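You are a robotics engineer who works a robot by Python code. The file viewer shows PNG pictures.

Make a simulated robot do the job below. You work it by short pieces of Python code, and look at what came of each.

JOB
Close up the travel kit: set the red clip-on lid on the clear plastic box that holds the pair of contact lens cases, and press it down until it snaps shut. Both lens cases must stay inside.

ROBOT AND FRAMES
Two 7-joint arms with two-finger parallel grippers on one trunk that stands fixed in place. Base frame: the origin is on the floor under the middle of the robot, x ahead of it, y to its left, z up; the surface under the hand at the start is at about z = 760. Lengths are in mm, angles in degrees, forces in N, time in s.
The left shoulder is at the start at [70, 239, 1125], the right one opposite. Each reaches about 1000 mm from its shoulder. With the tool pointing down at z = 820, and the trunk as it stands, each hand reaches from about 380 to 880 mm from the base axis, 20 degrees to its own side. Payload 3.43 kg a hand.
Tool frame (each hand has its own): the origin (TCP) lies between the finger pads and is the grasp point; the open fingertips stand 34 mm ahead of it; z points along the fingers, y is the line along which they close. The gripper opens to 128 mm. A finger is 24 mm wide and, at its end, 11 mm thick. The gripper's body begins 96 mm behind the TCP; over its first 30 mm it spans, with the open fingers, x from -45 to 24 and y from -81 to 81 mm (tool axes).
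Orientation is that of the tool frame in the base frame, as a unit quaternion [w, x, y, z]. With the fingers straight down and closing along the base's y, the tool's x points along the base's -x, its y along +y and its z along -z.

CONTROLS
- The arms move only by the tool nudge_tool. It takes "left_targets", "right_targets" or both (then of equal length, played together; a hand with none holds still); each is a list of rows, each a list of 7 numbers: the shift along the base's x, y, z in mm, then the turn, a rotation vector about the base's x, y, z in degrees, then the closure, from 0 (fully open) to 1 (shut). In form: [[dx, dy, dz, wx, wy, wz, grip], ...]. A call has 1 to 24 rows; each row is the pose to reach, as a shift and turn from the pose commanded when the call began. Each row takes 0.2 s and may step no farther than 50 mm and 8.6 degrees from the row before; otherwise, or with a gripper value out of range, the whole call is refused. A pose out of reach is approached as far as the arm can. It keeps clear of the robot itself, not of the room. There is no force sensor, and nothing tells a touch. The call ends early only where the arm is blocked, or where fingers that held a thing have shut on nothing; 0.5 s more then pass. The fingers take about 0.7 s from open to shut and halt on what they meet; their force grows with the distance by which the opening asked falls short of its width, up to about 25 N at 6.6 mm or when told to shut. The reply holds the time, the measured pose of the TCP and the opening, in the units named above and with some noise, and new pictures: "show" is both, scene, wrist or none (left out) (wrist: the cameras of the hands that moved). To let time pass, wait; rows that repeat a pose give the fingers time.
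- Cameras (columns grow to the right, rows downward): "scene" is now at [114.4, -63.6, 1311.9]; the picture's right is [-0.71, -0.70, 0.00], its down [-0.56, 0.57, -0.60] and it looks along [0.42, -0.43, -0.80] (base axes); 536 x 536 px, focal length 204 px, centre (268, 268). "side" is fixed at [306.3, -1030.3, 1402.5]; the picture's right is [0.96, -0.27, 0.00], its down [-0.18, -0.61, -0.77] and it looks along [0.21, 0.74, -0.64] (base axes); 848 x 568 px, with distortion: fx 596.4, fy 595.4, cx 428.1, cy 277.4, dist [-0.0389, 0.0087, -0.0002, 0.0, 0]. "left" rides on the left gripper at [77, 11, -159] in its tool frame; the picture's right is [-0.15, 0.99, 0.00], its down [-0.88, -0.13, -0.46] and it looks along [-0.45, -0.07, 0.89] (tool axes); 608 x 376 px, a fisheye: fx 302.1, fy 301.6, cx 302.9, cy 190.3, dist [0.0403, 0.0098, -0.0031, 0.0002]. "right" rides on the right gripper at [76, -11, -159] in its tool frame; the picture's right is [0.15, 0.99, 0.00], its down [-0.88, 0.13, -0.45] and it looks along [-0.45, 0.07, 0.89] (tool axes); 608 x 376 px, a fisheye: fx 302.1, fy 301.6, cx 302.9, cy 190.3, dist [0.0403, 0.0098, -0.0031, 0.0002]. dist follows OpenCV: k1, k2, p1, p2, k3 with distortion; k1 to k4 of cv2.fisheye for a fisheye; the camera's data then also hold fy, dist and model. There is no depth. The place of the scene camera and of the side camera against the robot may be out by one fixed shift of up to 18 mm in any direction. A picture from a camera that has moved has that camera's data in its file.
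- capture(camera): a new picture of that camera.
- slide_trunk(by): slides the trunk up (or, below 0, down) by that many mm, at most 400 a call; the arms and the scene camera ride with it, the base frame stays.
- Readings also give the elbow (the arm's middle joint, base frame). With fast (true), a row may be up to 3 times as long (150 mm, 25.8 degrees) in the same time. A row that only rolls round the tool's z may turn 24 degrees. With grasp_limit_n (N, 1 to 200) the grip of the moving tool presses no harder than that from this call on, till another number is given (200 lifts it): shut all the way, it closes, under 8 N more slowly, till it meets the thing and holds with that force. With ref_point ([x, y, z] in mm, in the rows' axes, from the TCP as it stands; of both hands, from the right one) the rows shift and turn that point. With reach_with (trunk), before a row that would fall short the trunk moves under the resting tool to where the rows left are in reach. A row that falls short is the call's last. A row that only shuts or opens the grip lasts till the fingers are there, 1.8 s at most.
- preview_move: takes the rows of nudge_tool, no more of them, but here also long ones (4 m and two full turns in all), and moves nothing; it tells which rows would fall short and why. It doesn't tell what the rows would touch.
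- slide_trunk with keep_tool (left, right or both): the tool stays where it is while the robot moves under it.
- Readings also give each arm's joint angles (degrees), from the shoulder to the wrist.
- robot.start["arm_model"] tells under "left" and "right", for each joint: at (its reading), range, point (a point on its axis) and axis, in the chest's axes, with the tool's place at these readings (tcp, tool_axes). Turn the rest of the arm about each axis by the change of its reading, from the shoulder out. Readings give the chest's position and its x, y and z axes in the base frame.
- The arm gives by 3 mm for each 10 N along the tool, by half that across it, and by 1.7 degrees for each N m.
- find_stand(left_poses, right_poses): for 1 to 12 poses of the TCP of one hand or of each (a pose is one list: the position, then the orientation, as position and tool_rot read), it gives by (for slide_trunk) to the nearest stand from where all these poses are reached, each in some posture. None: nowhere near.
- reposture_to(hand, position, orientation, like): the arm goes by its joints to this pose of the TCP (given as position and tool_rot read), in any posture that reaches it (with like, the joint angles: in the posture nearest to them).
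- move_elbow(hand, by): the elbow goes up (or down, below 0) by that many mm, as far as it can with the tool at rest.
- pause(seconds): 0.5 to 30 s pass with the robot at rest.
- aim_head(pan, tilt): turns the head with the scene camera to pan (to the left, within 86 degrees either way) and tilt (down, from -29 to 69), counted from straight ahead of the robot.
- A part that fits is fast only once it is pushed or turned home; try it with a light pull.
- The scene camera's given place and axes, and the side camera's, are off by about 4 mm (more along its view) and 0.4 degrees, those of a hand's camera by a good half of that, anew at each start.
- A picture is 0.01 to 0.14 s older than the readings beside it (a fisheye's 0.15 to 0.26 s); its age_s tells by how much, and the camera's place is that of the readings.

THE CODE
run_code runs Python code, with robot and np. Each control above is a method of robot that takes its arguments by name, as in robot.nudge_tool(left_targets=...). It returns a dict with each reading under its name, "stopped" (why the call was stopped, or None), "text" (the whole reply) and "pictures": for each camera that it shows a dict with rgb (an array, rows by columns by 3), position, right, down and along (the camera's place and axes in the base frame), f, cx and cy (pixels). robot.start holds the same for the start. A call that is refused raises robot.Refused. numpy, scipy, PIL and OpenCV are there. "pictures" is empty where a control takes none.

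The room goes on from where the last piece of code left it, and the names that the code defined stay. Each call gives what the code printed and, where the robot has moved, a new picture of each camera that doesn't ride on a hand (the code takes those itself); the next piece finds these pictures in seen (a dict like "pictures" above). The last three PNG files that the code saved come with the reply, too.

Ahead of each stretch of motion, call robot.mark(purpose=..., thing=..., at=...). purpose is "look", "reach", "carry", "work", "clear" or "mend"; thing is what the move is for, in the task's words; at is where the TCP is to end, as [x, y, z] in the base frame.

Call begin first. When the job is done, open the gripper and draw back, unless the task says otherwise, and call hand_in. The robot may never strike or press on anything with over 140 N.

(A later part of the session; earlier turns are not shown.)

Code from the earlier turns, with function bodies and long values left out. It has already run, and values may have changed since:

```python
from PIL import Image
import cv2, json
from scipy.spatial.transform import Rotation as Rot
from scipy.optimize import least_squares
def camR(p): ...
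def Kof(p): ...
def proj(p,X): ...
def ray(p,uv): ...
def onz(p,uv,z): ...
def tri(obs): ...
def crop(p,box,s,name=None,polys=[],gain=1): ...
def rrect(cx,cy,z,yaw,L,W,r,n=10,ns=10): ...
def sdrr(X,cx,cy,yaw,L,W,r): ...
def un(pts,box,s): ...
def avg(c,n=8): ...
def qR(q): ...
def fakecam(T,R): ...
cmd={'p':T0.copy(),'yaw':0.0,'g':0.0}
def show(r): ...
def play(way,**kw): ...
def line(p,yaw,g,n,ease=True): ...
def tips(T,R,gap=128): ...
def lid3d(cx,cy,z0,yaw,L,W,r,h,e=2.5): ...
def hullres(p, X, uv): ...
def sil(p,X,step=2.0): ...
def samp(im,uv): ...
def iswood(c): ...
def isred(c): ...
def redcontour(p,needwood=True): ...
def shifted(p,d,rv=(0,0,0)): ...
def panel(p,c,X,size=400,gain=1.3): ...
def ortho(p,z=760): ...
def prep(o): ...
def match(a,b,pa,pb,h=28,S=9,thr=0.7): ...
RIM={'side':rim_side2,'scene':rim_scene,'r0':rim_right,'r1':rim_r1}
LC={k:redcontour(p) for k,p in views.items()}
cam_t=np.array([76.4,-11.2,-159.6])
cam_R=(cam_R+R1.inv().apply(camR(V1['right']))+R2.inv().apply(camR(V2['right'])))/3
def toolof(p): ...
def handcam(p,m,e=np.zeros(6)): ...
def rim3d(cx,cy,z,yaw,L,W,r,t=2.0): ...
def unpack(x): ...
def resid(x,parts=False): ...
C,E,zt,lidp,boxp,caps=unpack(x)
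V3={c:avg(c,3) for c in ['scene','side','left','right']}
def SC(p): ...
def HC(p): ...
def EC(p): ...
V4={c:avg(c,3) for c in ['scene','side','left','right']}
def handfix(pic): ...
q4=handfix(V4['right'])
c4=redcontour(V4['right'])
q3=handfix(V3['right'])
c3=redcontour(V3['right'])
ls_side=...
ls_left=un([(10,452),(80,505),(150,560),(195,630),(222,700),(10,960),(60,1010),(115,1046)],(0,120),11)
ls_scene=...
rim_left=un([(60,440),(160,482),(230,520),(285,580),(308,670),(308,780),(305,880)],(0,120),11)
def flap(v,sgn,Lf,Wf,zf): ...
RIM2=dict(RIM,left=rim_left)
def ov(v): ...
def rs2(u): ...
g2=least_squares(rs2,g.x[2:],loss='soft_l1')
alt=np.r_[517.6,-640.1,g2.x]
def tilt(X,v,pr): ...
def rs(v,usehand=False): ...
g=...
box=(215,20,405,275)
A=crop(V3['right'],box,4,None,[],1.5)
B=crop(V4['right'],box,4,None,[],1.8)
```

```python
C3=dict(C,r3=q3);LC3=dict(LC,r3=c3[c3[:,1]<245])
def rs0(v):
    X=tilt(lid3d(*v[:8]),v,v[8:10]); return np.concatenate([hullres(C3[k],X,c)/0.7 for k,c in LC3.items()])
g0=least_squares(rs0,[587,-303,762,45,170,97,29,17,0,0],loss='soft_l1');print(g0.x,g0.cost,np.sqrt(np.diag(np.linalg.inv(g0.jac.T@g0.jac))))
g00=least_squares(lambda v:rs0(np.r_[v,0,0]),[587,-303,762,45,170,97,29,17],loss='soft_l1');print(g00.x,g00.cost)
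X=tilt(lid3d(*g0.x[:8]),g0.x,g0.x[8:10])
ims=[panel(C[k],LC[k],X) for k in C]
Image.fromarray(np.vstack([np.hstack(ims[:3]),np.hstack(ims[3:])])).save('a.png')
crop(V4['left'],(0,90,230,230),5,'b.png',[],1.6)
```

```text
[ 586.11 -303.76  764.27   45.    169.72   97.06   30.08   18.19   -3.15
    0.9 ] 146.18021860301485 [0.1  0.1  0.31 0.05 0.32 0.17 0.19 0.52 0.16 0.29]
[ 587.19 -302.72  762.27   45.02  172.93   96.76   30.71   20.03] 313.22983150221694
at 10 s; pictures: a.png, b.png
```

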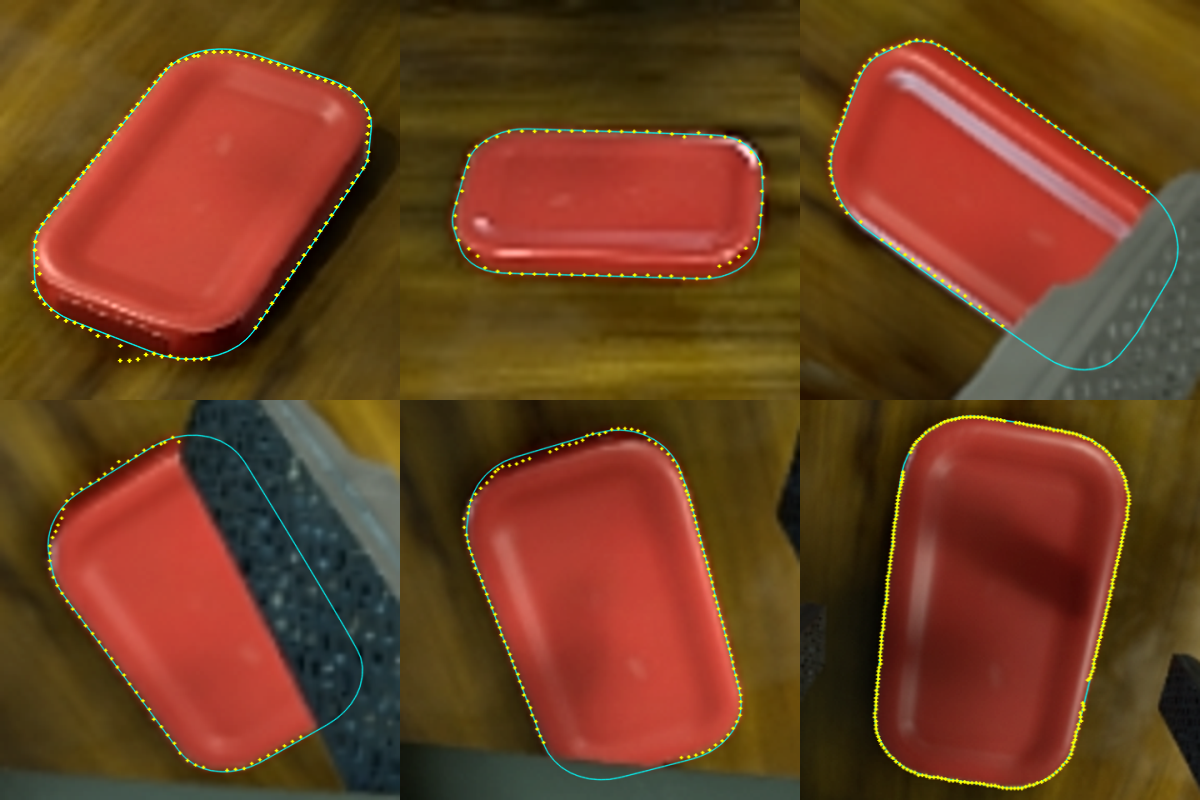

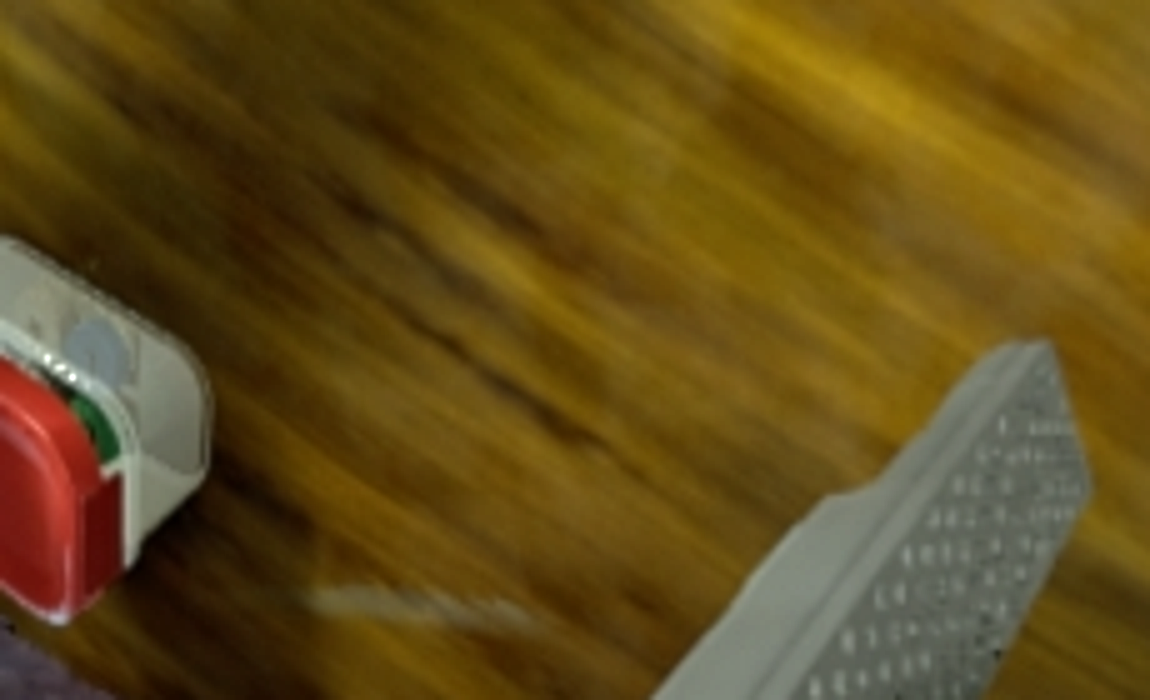

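```python
ex=np.array([np.cos(np.radians(52.2)),np.sin(np.radians(52.2)),0]);ey=np.array([-ex[1],ex[0],0])
rv=3.3*ey+[0,0,0.25]; d=np.array([1.3,0.9,0])+1.4*ex
robot.mark(purpose='carry',thing='red clip-on lid',at=[519.5,-638.7,843])
rows=[[*(d*k+[0,0,dz]),*(rv*k),1.0] for k,dz in [(0.5,-1),(1,-3),(1,-7),(1,-12),(1,-17),(1,-21)]]
r5=robot.nudge_tool(right_targets=[[float(v) for v in r] for r in rows])
cmd['p']=cmd['p']+rows[-1][:3];cmd['yaw']+=0.25;show(r5)
V5={c:avg(c,3) for c in ['scene','side','left','right']}
print(toolof(V5['right'])[0])
def three(V):
    crop(V['side'],(445,352,575,520),7,'a.png',[],2.0)
    A=crop(V['scene'],(270,183,330,233),14,None,[],1.5);B=crop(V['left'],(0,125,60,225),7,None,[],1.6)
    Image.fromarray(np.hstack([A,B])).save('b.png')
    B=crop(V['right'],(200,15,420,280),3,None,[],1.7)
    for u in c3: cv2.circle(B,tuple(np.round(((u+0.5-(200,15))*3-0.5)*16).astype(int).tolist()),14,(0,255,255),-1,cv2.LINE_AA,4)
    Image.fromarray(B).save('c.png')
three(V5)
```

```text
t 11.7 stopped None pos [520.7, -638.1, 847.0] ypr [52.28  3.95  0.53] gap 97.5 cmd [ 522.26 -639.09  842.5 ] 52.45
  joints [-47.1, 112.5, 22.1, 87.6, 105.4, -67.5, -44.6] elbow [221.4, -630.6, 1220.5] chest [3.8, -2.0, 1124.1] left [521.1, -32.9, 1048.7]
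[ 519.79 -637.26  847.67]
at 12 s; pictures: scene, side, a.png, b.png, c.png
```

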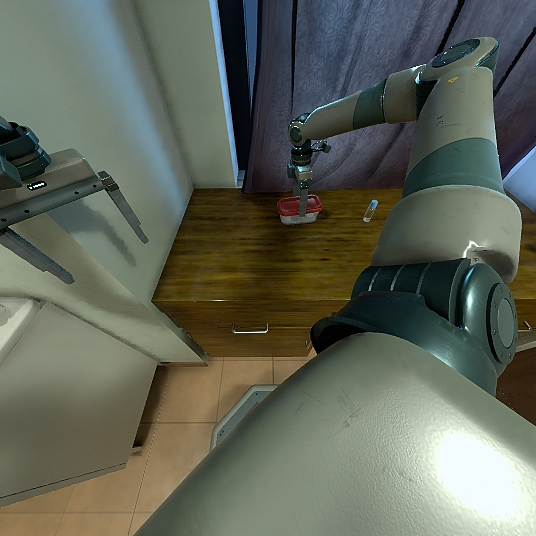

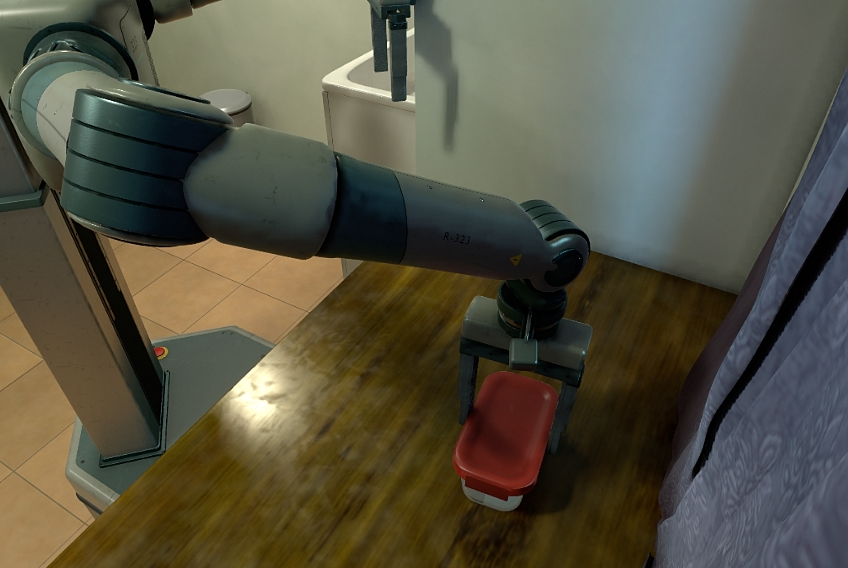

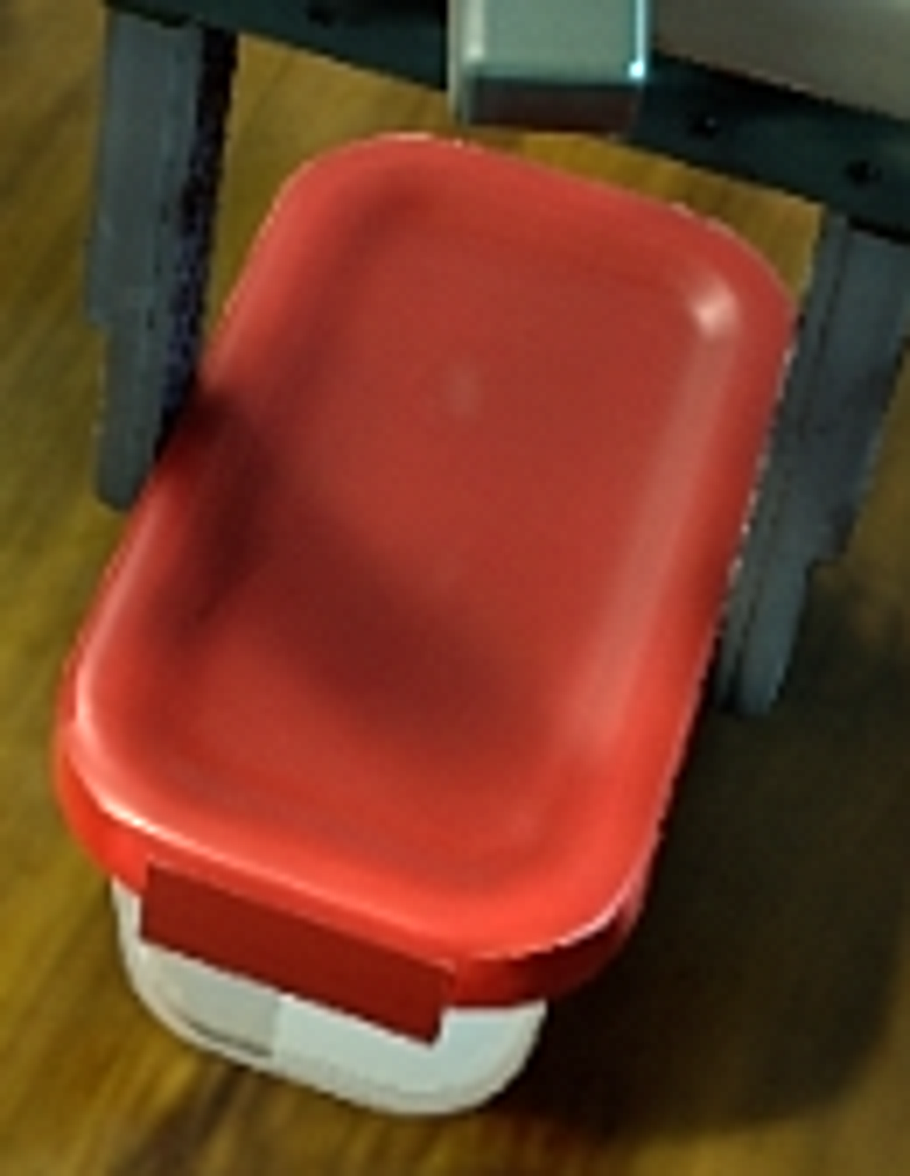

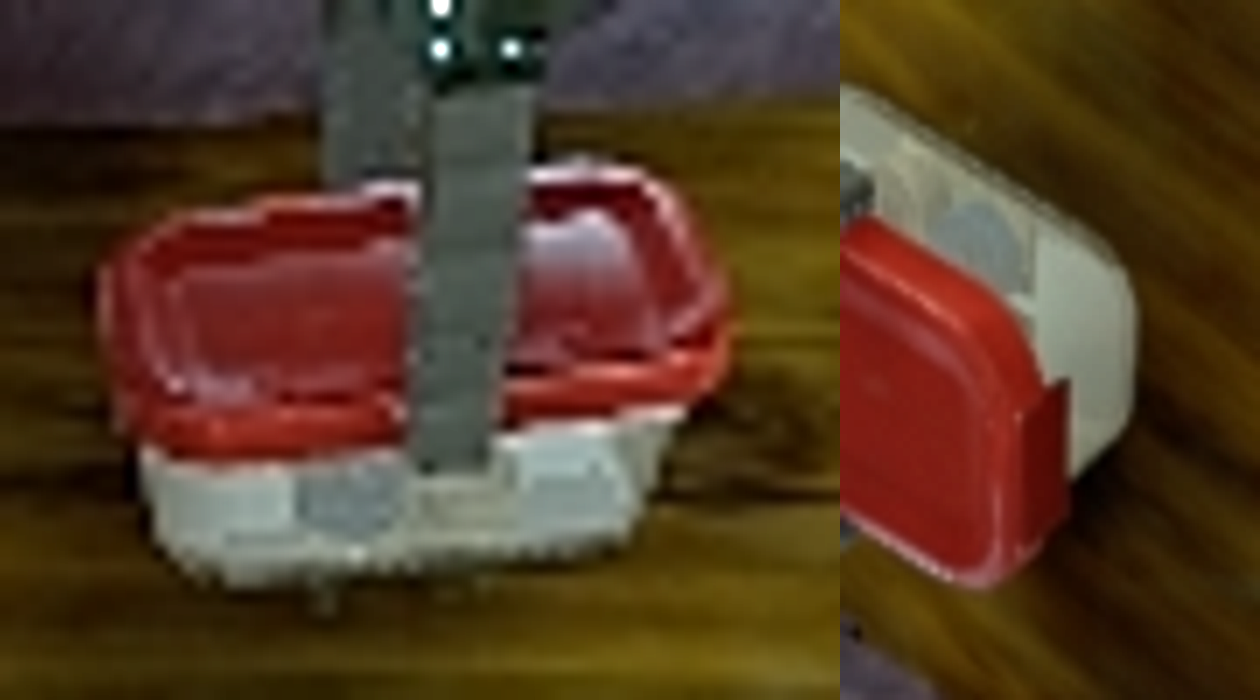

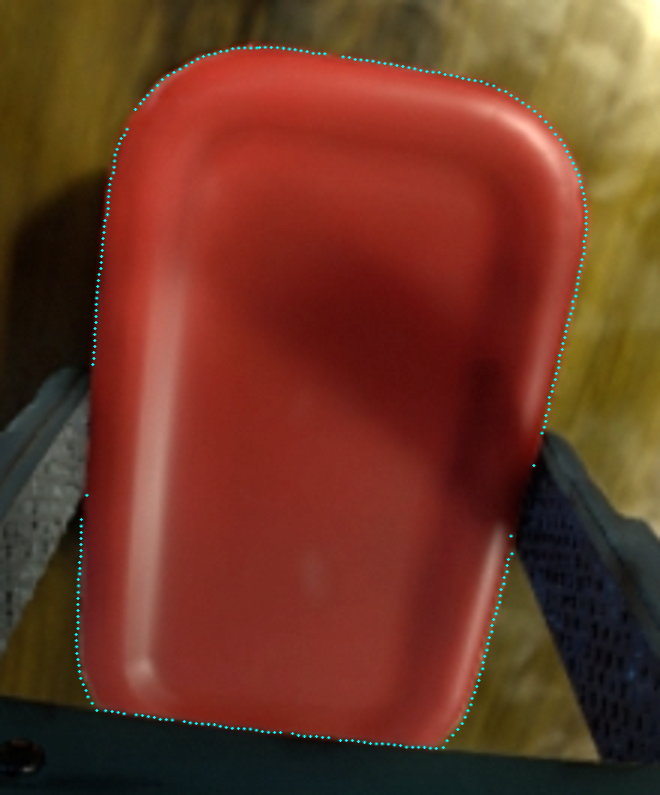

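```python
shape=[169.4,97.5,29.5,17.0]; fl=[167.5,49.5,-11.0]
def fitlid(V,side,left,scene,fs,fle,z=816):
    def rs(u):
        v=np.r_[u[:4],shape]; X=tilt(lid3d(*v),v,u[4:6])
        return np.r_[hullres(C['side'],X,side)/0.5,hullres(C['left'],X,left)/0.6,hullres(EC(V['scene']),X,scene)/0.7,
         (proj(C['side'],tilt(flap(v,-1,fl[0],fl[1],u[2]+fl[2]),v,u[4:6]))-fs).ravel()/0.5,
         (proj(C['left'],tilt(flap(v,1,fl[0],fl[1],u[2]+fl[2]),v,u[4:6]))-fle).ravel()/0.7]
    g=least_squares(rs,[517,-640,z,52,0,0],loss='soft_l1');print(g.x,g.cost,np.sqrt(np.diag(np.linalg.inv(g.jac.T@g.jac))));return g.x
u5=fitlid(V5,un([(410,131),(340,146),(285,183),(240,290),(205,368),(115,540),(70,660),(53,760),(68,830),(105,875),(480,1009),(545,999),(605,965),(638,915),(670,800),(700,690),(790,300),(750,245),(690,208),(580,175),(480,146)],(445,352),7),
 un(np.array([(890,225),(950,263),(1000,297),(1030,345),(850,505),(900,548),(950,582),(985,590),(1025,567)])-[840,0],(0,125),7),
 un([(190,208),(300,192),(400,179),(560,162),(630,163),(680,200),(728,380),(680,410),(560,425),(350,452),(200,465),(150,450),(110,258)],(270,183),14),
 un([(140,938),(437,1046)],(445,352),7),un(np.array([(1070,378),(1070,515)])-[840,0],(0,125),7))
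print(boxp)
A=crop(V4['side'],(455,480,530,518),12,None,[],1.6);B=crop(V5['side'],(455,480,530,518),12,None,[],1.6)
Image.fromarray(np.vstack([A,B])).save('a.png')
```

```text
[ 517.26 -640.73  817.9    51.97    3.65    0.52] 14.265119042879151 [0.36 0.42 0.65 0.29 0.32 0.6 ]
[ 517.61 -640.08  818.93   52.2   162.54   90.11   25.34]
at 12 s; pictures: a.png
```

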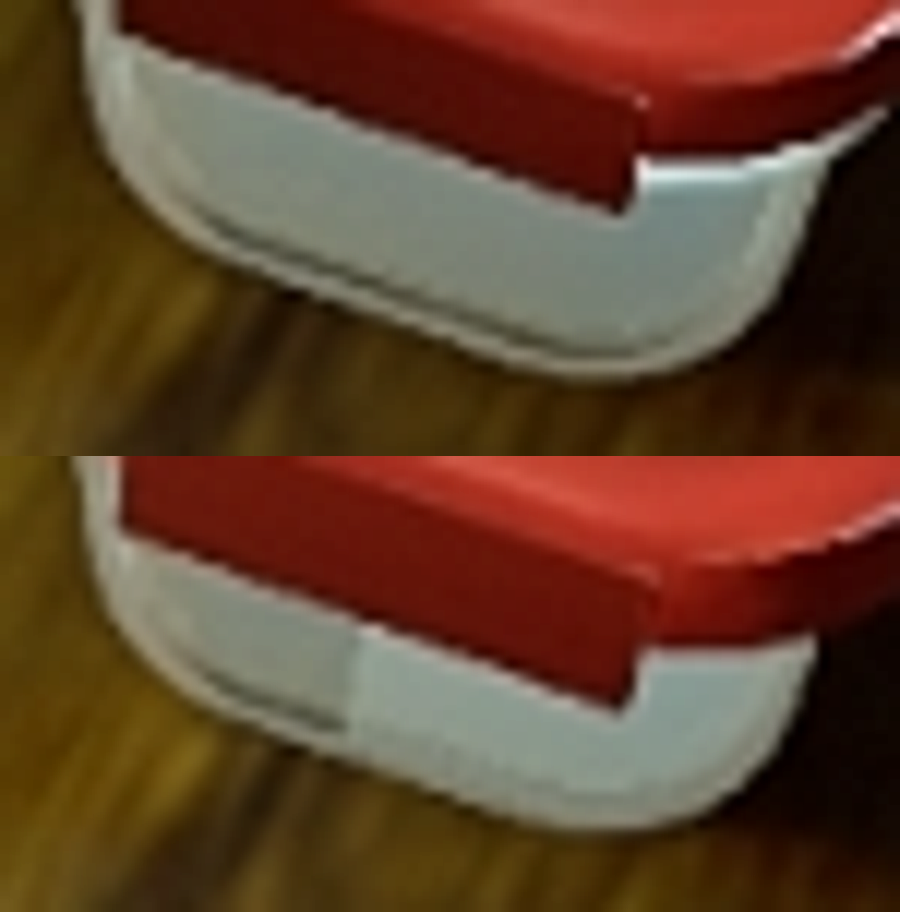

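```python
# lid pose in the tool frame from the hand camera alone
pt=dict(V4['right']); pt['position']=Rot.from_quat([0,1,0,0]).apply(cam_t); pt['right'],pt['down'],pt['along']=Rot.from_quat([0,1,0,0]).apply(cam_R); pt=HC(pt)
def chromacontour(p,X):
    im=p['frgb']; uv=proj(p,sil(p,X,2.0)); t=np.roll(uv,-1,0)-np.roll(uv,1,0); n=np.c_[t[:,1],-t[:,0]]; n/=np.linalg.norm(n,axis=1)[:,None]
    if np.mean(((uv-uv.mean(0))*n).sum(1))<0:n=-n
    s=np.linspace(-6,6,49);out=[]
    for a,b in zip(uv,n):
        pr=samp(im,a+s[:,None]*b); v=pr[:,0]-1.25*pr[:,1]
        if a[1]>243 or not iswood(pr[-1:])[0] or v[0]<25: continue
        gq=v[:-6]-v[6:]; w=np.maximum(gq-0.5*gq.max(),0); out.append(a+b*(w@s[3:-3])/w.sum())
    return np.array(out)
def inhand(V):
    p=dict(pt,frgb=V['right']['frgb']); u=np.array([0,0,-33,0,-3.])
    for it in range(2):
        v=np.r_[u[:4],shape]; c=chromacontour(p,tilt(lid3d(*v),v,[u[4],0]))
        def rs(u):
            v=np.r_[u[:4],shape]; return hullres(p,tilt(lid3d(*v),v,[u[4],0]),c)
        g=least_squares(rs,u,loss='soft_l1',f_scale=0.4);u=g.x
    print(u,np.std(g.fun),len(c));return u
for V in (V3,V4,V5): inhand(V)
v=np.r_[u5[:4],shape]
for nm,cam,pic,box,s in [('a.png',C['side'],V5['side'],(445,362,575,515),8),('b.png',C['left'],V5['left'],(0,130,60,225),12),('c.png',EC(V5['scene']),V5['scene'],(270,185,330,230),18)]:
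    p=dict(cam,rgb=pic['rgb']);pol=[]
    for pr,col in((u5[4:6],(0,255,255)),([0,0],(255,255,0))):
        pol+=[(sil(p,tilt(lid3d(*v),v,pr)),col)]+[(tilt(flap(v,k,fl[0],fl[1],v[2]+fl[2]),v,pr),col) for k in(1,-1)]
    crop(p,box,s,nm,pol,1.7)
```

```text
[ -1.25   0.59 -33.65   0.06  -2.97] 0.5365190614101855 141
[ -1.1    0.46 -33.27   0.12  -3.04] 0.25422778978317134 136
[ -1.28   0.43 -33.14   0.1   -1.63] 0.3032420189982142 129
at 12 s; pictures: a.png, b.png, c.png
```

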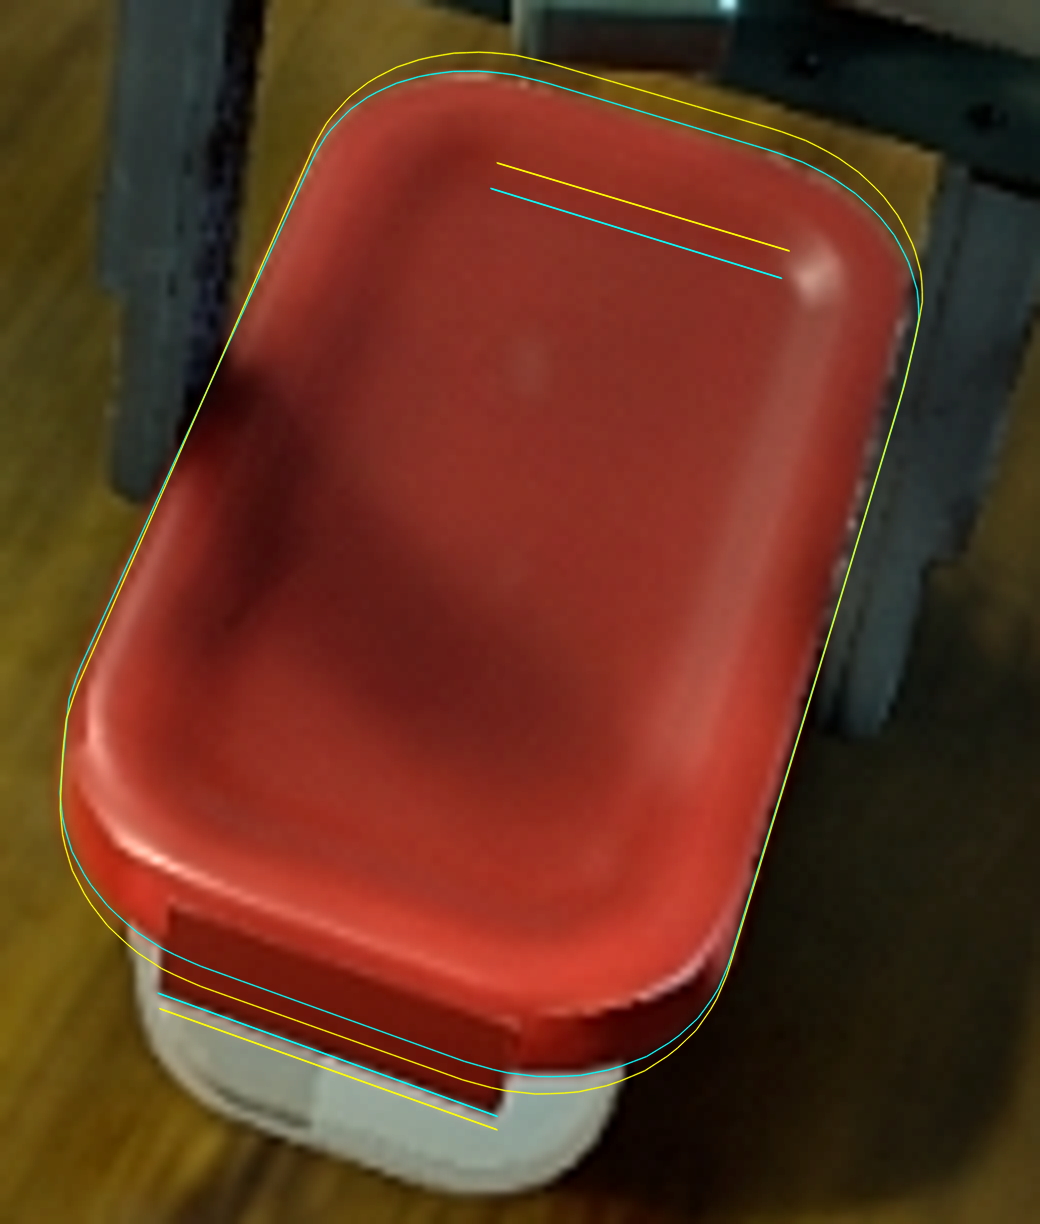

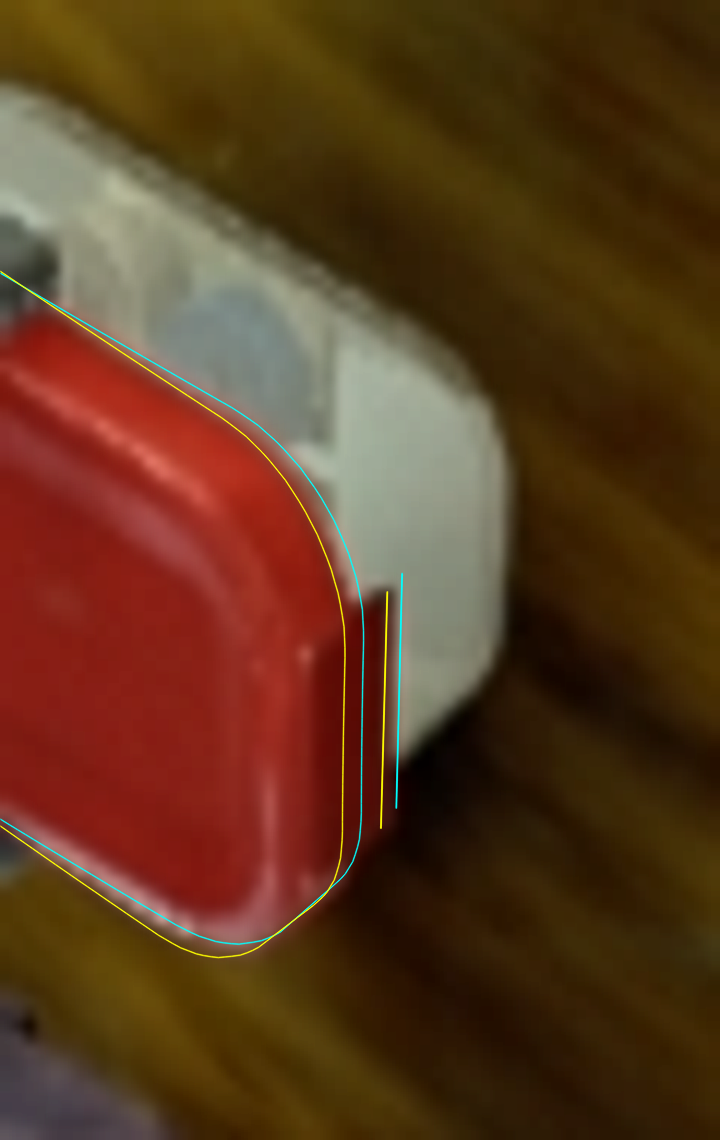

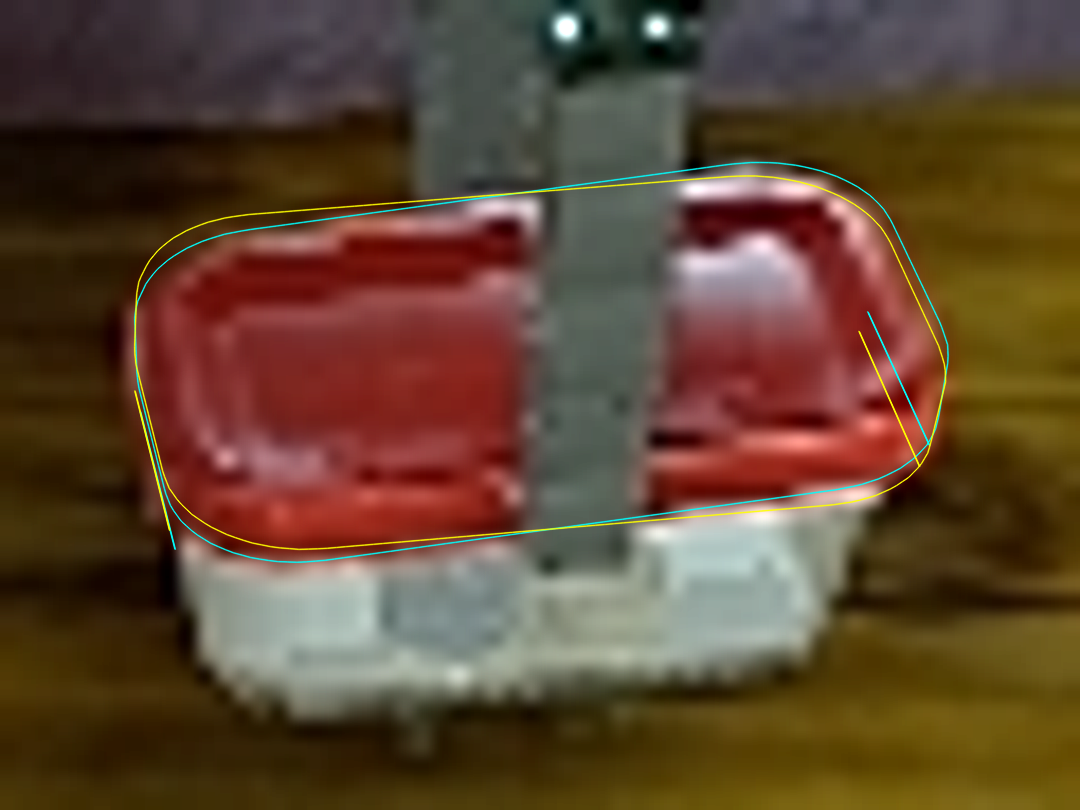

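```python
def imshift(a,b,box):
    x0,y0,x1,y1=box; U=np.stack(np.meshgrid(np.arange(x0,x1),np.arange(y0,y1)),-1).astype(float)
    A=cv2.GaussianBlur(a['frgb'],(0,0),0.7);B=cv2.GaussianBlur(b['frgb'],(0,0),0.7);t=samp(A,U).mean(-1)
    return least_squares(lambda q:(samp(B,U+q[:2]).mean(-1)*q[2]+q[3]-t).ravel(),[0.01,0.01,1,0]).x[:2]
for nm,bx in [('near-left corner',(459,494,476,504)),('near-right corner',(502,503,524,515))]: print('side',nm,imshift(V4['side'],V5['side'],bx))
for nm,bx in [('blue cap',(12,152,27,160)),('far corner',(32,155,48,186)),('wood',(50,110,130,170))]: print('left',nm,imshift(V4['left'],V5['left'],bx))
q5=handfix(V5['right'])
for V,q in((V4,q4),(V5,q5)):
    u=inhand(V); Rw=Rot.align_vectors(camR(q),camR(pt))[0]
    c=q['position']+Rw.apply(np.array([u[0],u[1],u[2]+8])-pt['position']); Rl=Rw*Rot.from_euler('ZY',u[3:5],degrees=True)
    print(c,'along',(c-boxp[:3])@ex,'across',(c-boxp[:3])@ey,Rl.as_euler('ZYX',degrees=True))
    for sx in(-1,1): e=c+Rl.apply([sx*84.7,0,-8]); print('  skirt end',sx,(e-boxp[:3])@ex,(e-boxp[:3])@ey,e[2])
```

```text
side near-left corner [ 0.01 -0.01]
side near-right corner [-0.15 -0.13]
left blue cap [ 0.01 -0.14]
left far corner [0.15 0.02]
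left wood [0.02 0.04]
side 11 [ 1.68 -1.35]
scene 19 [ 2.23 -2.39]
left 13 [ 2.08 -1.9 ]
r0 19 [ 1.97 -2.17]
e [ 0.66  0.63  2.13  0.12  0.03 -0.02]
[ -1.1    0.46 -33.27   0.12  -3.04] 0.25422778978317134 136
[ 516.23 -640.54  840.95] along -1.2133356755104 across 0.8066031208386564 [51.99 -2.87  0.33]
  skirt end -1 -85.4053216282809 1.1543763577051012 828.7166090901899
  skirt end 1 83.78075770852527 0.5482952761324945 837.2056151782126
[ -1.28   0.43 -33.14   0.1   -1.63] 0.3032420189982142 129
[ 518.   -638.19  824.92] along 1.7388573906385136 across 0.8485411030438859 [52.43  2.21  0.67]
  skirt end -1 -83.20592554582292 0.6010074062487121 820.1885753018972
  skirt end 1 86.06724114722552 1.2806855198309233 813.6699040132534
at 12 s; pictures: none, as the robot has not moved
```

```python
robot.mark(purpose='carry',thing='red clip-on lid',at=[518.5,-640.3,843])
rv=-2.0*ey-0.3*ex; d=-2.0*ex-0.6*ey-0.85*ex
rows=[[*(d*k+[0,0,dz]),*(rv*k),1.0] for k,dz in [(0.5,0.8),(1,0.5),(1,-1.5)]]
r6=robot.nudge_tool(right_targets=[[float(v) for v in r] for r in rows])
cmd['p']=cmd['p']+rows[-1][:3];show(r6)
V6={c:avg(c,3) for c in ['scene','side','left','right']}
print(toolof(V6['right'])[0])
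def lidnow(V):
    q=handfix(V['right']);u=inhand(V); Rw=Rot.align_vectors(camR(q),camR(pt))[0]
    c=q['position']+Rw.apply(np.array([u[0],u[1],u[2]+8])-pt['position']); Rl=Rw*Rot.from_euler('ZY',u[3:5],degrees=True)
    print(c,'along',(c-boxp[:3])@ex,'across',(c-boxp[:3])@ey,Rl.as_euler('ZYX',degrees=True))
    for sx in(-1,1): e=c+Rl.apply([sx*84.7,0,-8]); print('  skirt end',sx,(e-boxp[:3])@ex,(e-boxp[:3])@ey,e[2])
def boxshift(V):
    for nm,bx in [('near-left corner',(459,496,476,505)),('near-right corner',(502,505,524,515))]: print('side',nm,imshift(V4['side'],V['side'],bx))
    for nm,bx in [('blue cap',(12,152,27,159)),('far corner',(35,155,48,180))]: print('left',nm,imshift(V4['left'],V['left'],bx))
lidnow(V6);boxshift(V6);three(V6)
```

```text
t 12.9 stopped None pos [519.5, -641.2, 844.0] ypr [52.56  0.72 -0.41] gap 96.9 cmd [ 520.99 -641.71  841.  ] 52.45
  joints [-45.8, 109.9, 22.2, 88.2, 104.9, -66.0, -45.8] elbow [205.9, -637.5, 1214.0] chest [3.9, -2.3, 1123.9] left [521.2, -33.3, 1048.8]
[ 518.77 -640.26  844.86]
side 10 [-0.12 -1.  ]
scene 18 [ 0.36 -1.03]
left 11 [ 0.31 -0.86]
r0 18 [-0.03 -1.08]
e [ 0.45  0.29  0.65  0.07  0.   -0.01]
[ -1.49   0.48 -32.82   0.17   1.65] 0.3662301829776473 145
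[ 517.82 -641.    820.8 ] along -0.5925944383748901 across -0.7319727167208687 [52.63  2.42 -0.28]
  skirt end -1 -85.55217089745925 -1.413538233515602 816.379664690187
  skirt end 1 83.69182505939966 -0.13297245587564993 809.2249470966074
side near-left corner [ 0.14 -0.05]
side near-right corner [0.59 0.45]
left blue cap [ 0.02 -1.06]
left far corner [0.   0.01]
at 13 s; pictures: scene, side, a.png, b.png, c.png
```

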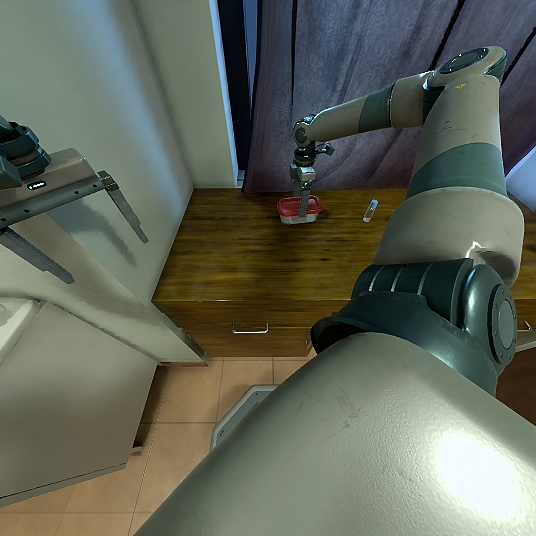

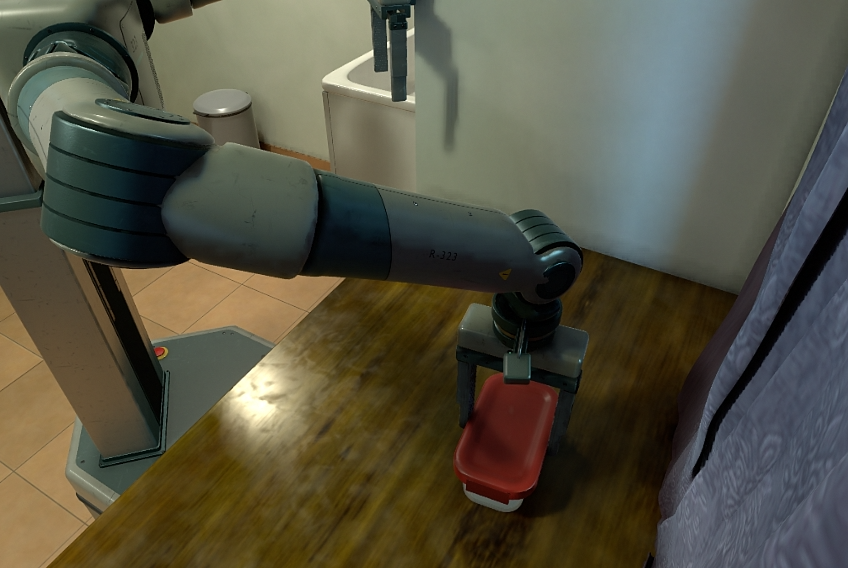

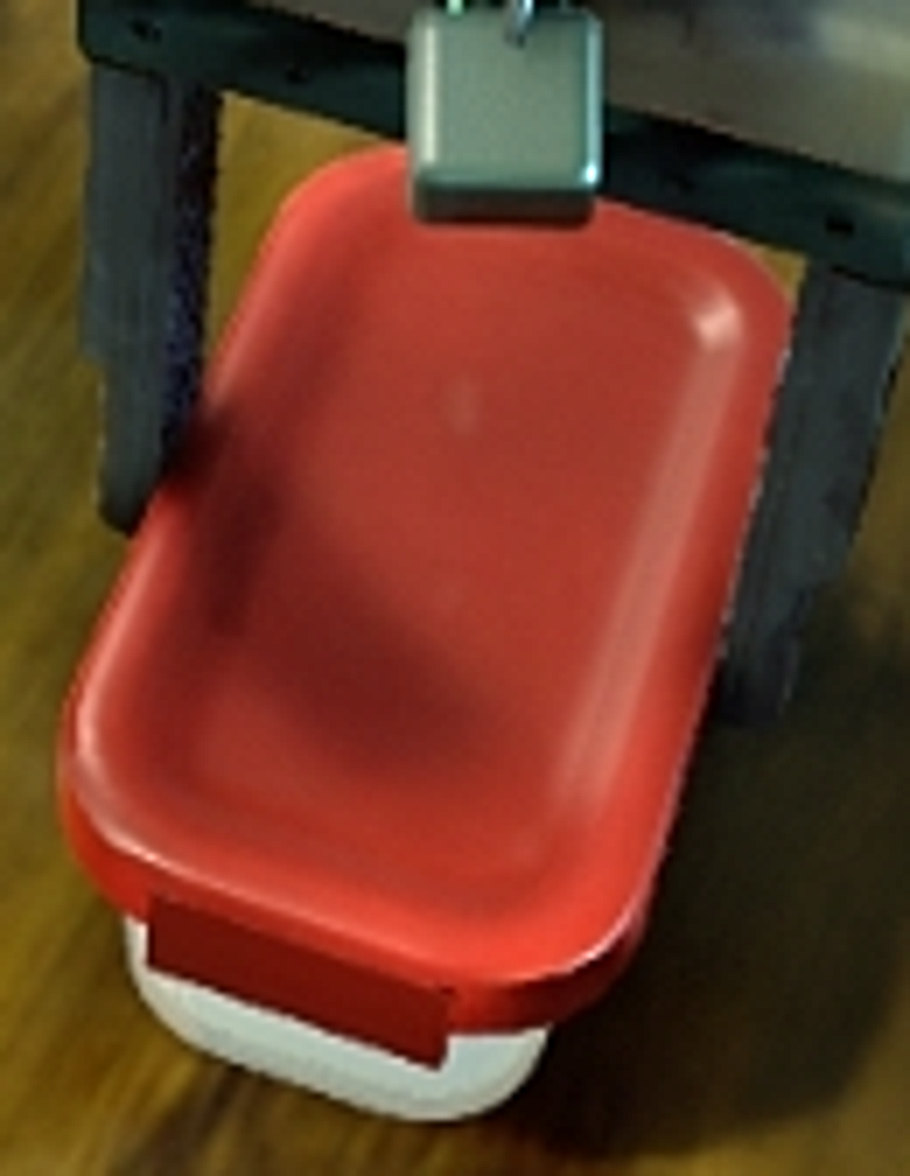

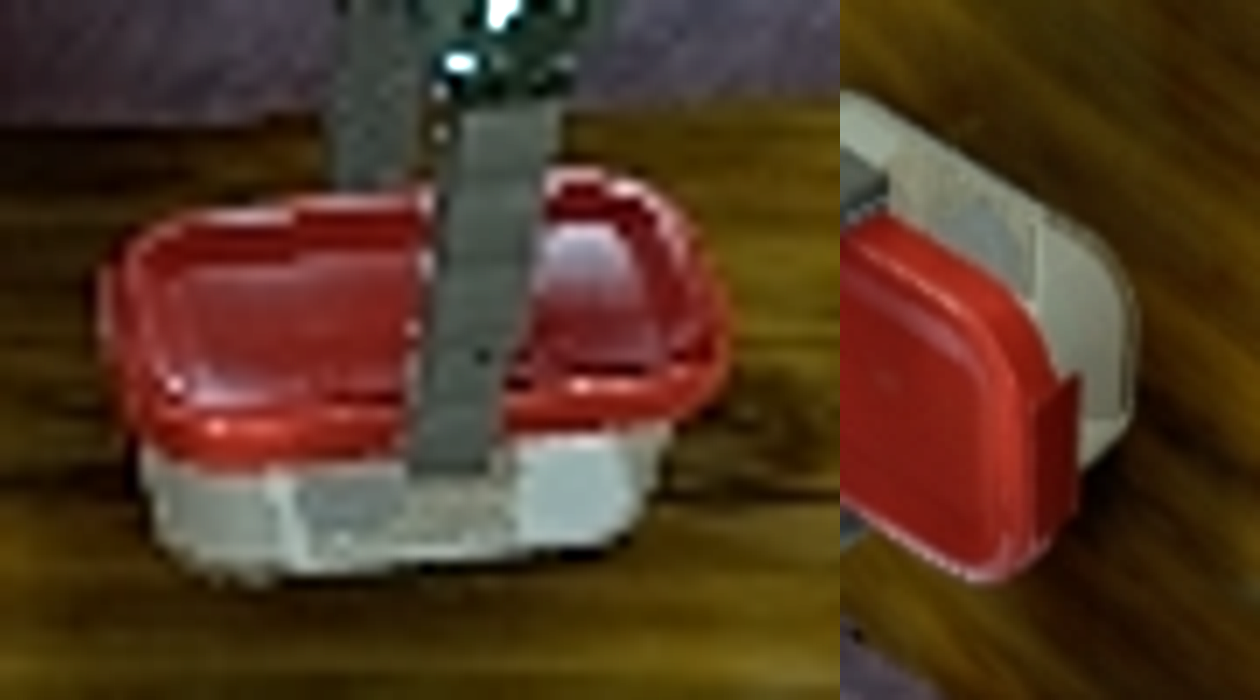

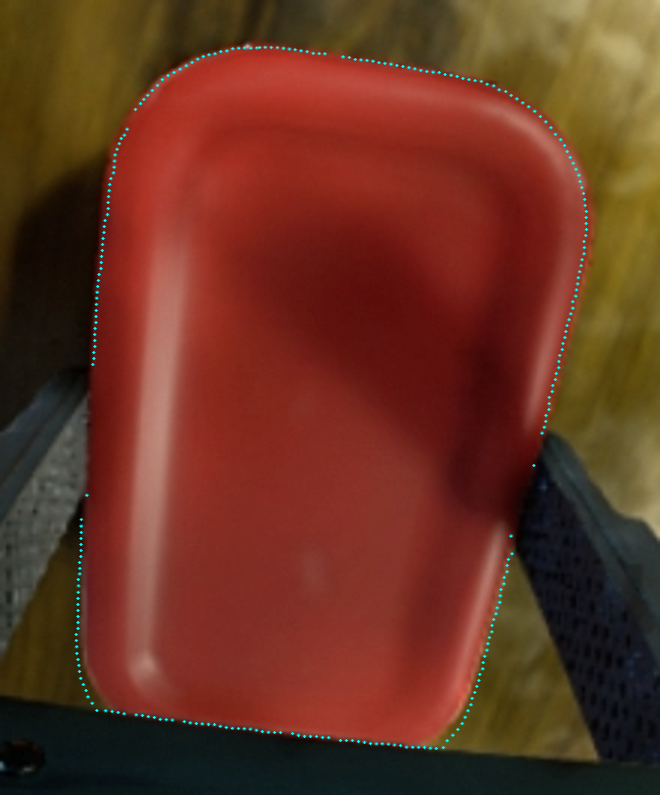

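```python
u6=fitlid(V6,un([(400,143),(340,158),(285,195),(240,300),(205,385),(115,570),(72,685),(56,780),(72,850),(112,903),(490,1034),(553,1021),(610,985),(642,935),(672,825),(703,710),(792,305),(755,258),(690,223),(620,203)],(445,352),7),
 un(np.array([(890,218),(950,253),(1000,282),(1040,335),(850,503),(900,543),(950,575),(990,584),(1030,563)])-[840,0],(0,125),7),
 un([(190,212),(300,196),(400,188),(560,168),(630,172),(690,215),(728,390),(680,420),(560,435),(350,458),(200,470),(150,455),(115,245)],(270,183),14),
 un([(148,965),(444,1070)],(445,352),7),un(np.array([(1080,372),(1078,510)])-[840,0],(0,125),7))
ims=[crop(V['side'],(448,455,545,518),9,None,[(sil(C['side'],rim3d(*boxp)),(255,255,0))][:0],1.8) for V in (V5,V6)]
ims=[crop(dict(C['side'],rgb=V['side']['rgb']),(448,455,545,518),9,None,[(sil(C['side'],rim3d(*boxp)),(255,255,0))],1.8) for V in (V5,V6)]
Image.fromarray(np.vstack(ims)).save('a.png')
ims=[crop(dict(C['left'],rgb=V['left']['rgb']),(0,130,50,220),9,None,[(sil(C['left'],rim3d(*boxp)),(255,255,0))],1.8) for V in (V4,V5,V6)]
Image.fromarray(np.hstack(ims)).save('b.png')
```

```text
[ 517.61 -641.6   813.76   52.43    2.41    0.09] 9.64926059519487 [0.31 0.39 0.56 0.26 0.37 0.59]
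at 13 s; pictures: a.png, b.png
```

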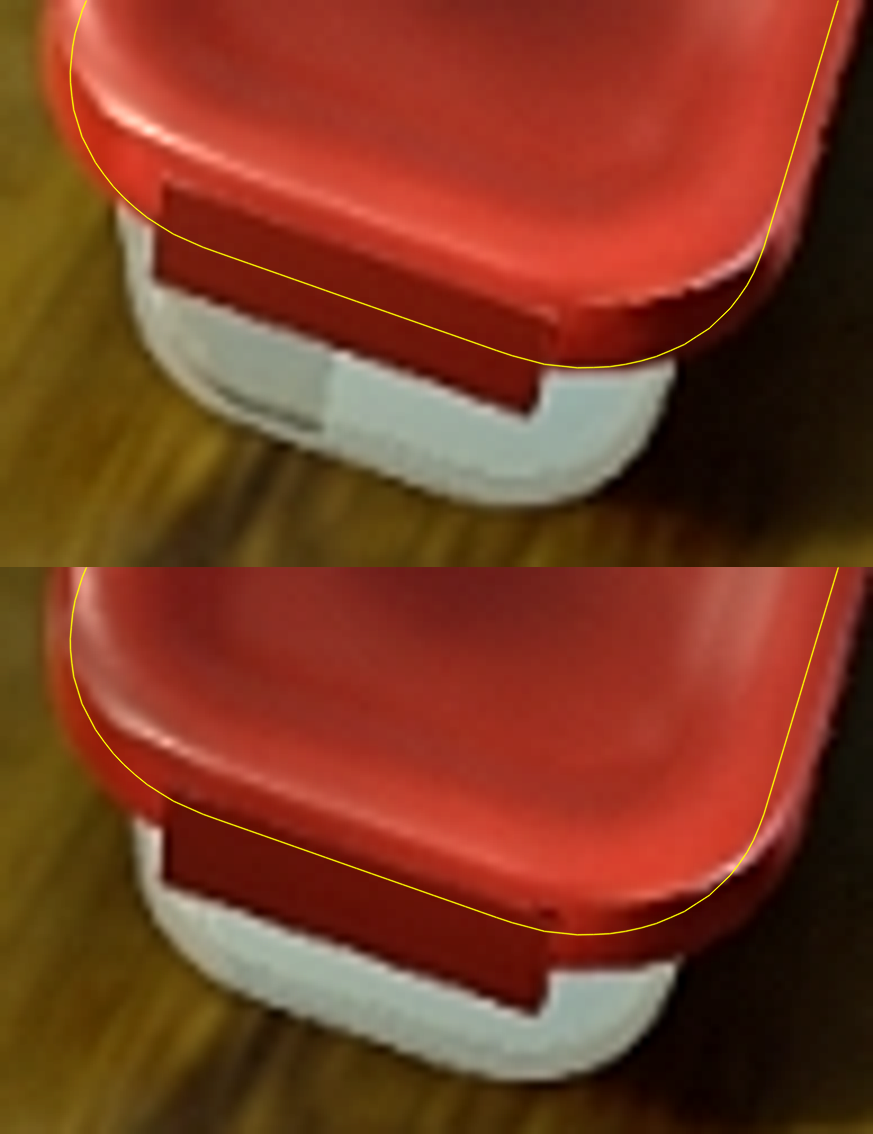

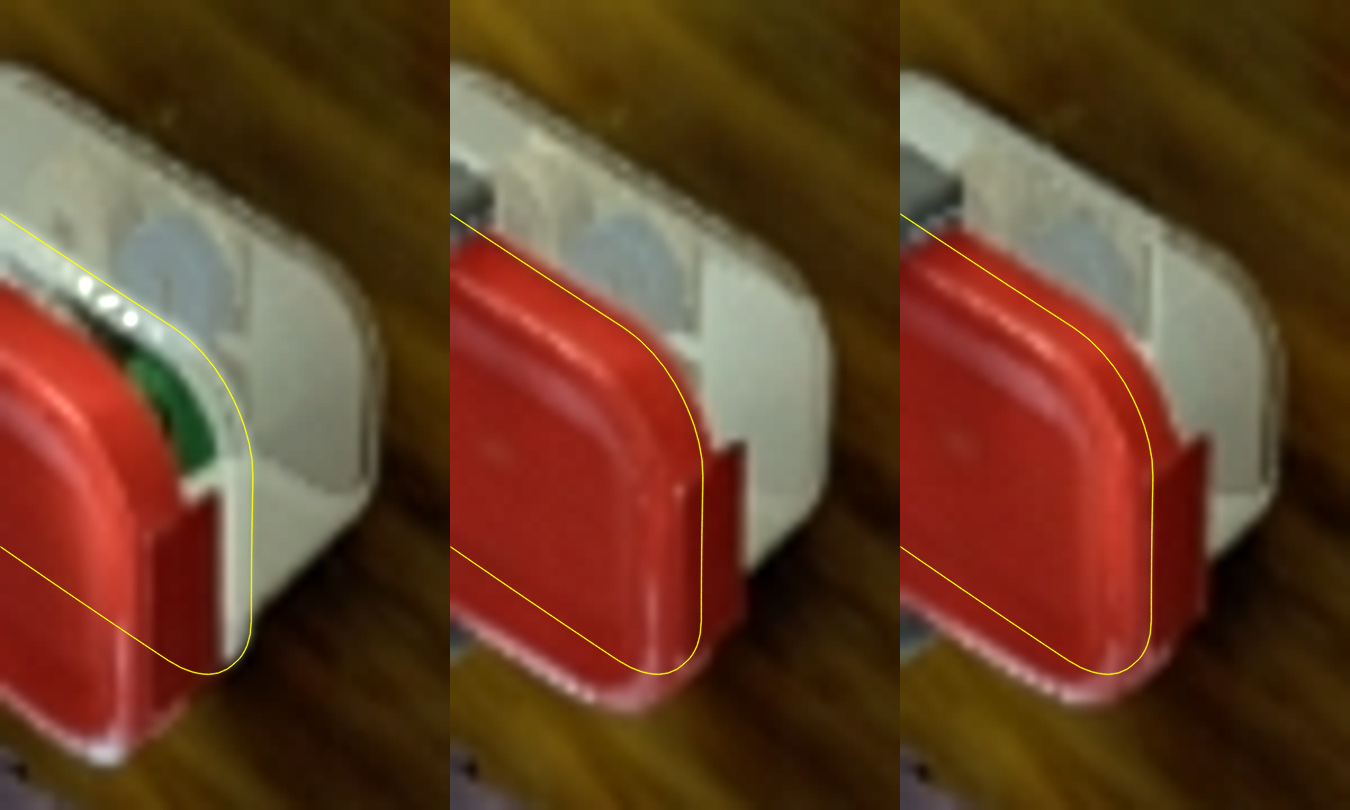

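```python
robot.mark(purpose='work',thing='red clip-on lid',at=[518.5,-641,838])
d=-1.2*ex
rows=[[*(d*k+[0,0,dz]),0,0,0,1.0] for k,dz in [(0.4,-3),(0.7,-6),(1,-9),(1,-11)]]
r7=robot.nudge_tool(right_targets=[[float(v) for v in r] for r in rows])
cmd['p']=cmd['p']+rows[-1][:3];show(r7)
V7={c:avg(c,3) for c in ['scene','side','left','right']}
print(toolof(V7['right'])[0])
lidnow(V7);boxshift(V7);three(V7)
```

```text
t 14.0 stopped None pos [519.8, -639.7, 841.6] ypr [52.46  0.97 -0.42] gap 97.0 cmd [ 520.25 -642.66  830.  ] 52.45
  joints [-46.9, 110.3, 22.4, 87.7, 105.2, -65.5, -46.1] elbow [207.5, -639.2, 1212.1] chest [2.4, 0.3, 1123.7] left [520.1, -31.5, 1047.7]
[ 520.46 -639.61  841.96]
side 9 [ 2.5  -0.29]
scene 17 [ 3.04 -0.99]
left 10 [ 3.16 -0.53]
r0 17 [ 2.91 -0.78]
e [-0.99 -0.61  1.41  0.1   0.06  0.12]
[ -1.38   0.5  -32.64   0.23   0.17] 0.34695880988955285 142
[ 517.82 -641.04  818.83] along -0.6277647465183901 across -0.7516605687488391 [52.74  1.09 -0.32]
  skirt end -1 -85.46000584930209 -1.5933546710640833 812.4361583237279
  skirt end 1 83.90209495951039 -0.0024209700800476124 809.2255914602733
side near-left corner [-0.02  0.08]
side near-right corner [0.73 1.06]
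left blue cap [ 0.01 -0.03]
left far corner [-0.    0.01]
at 14 s; pictures: scene, side, a.png, b.png, c.png
```

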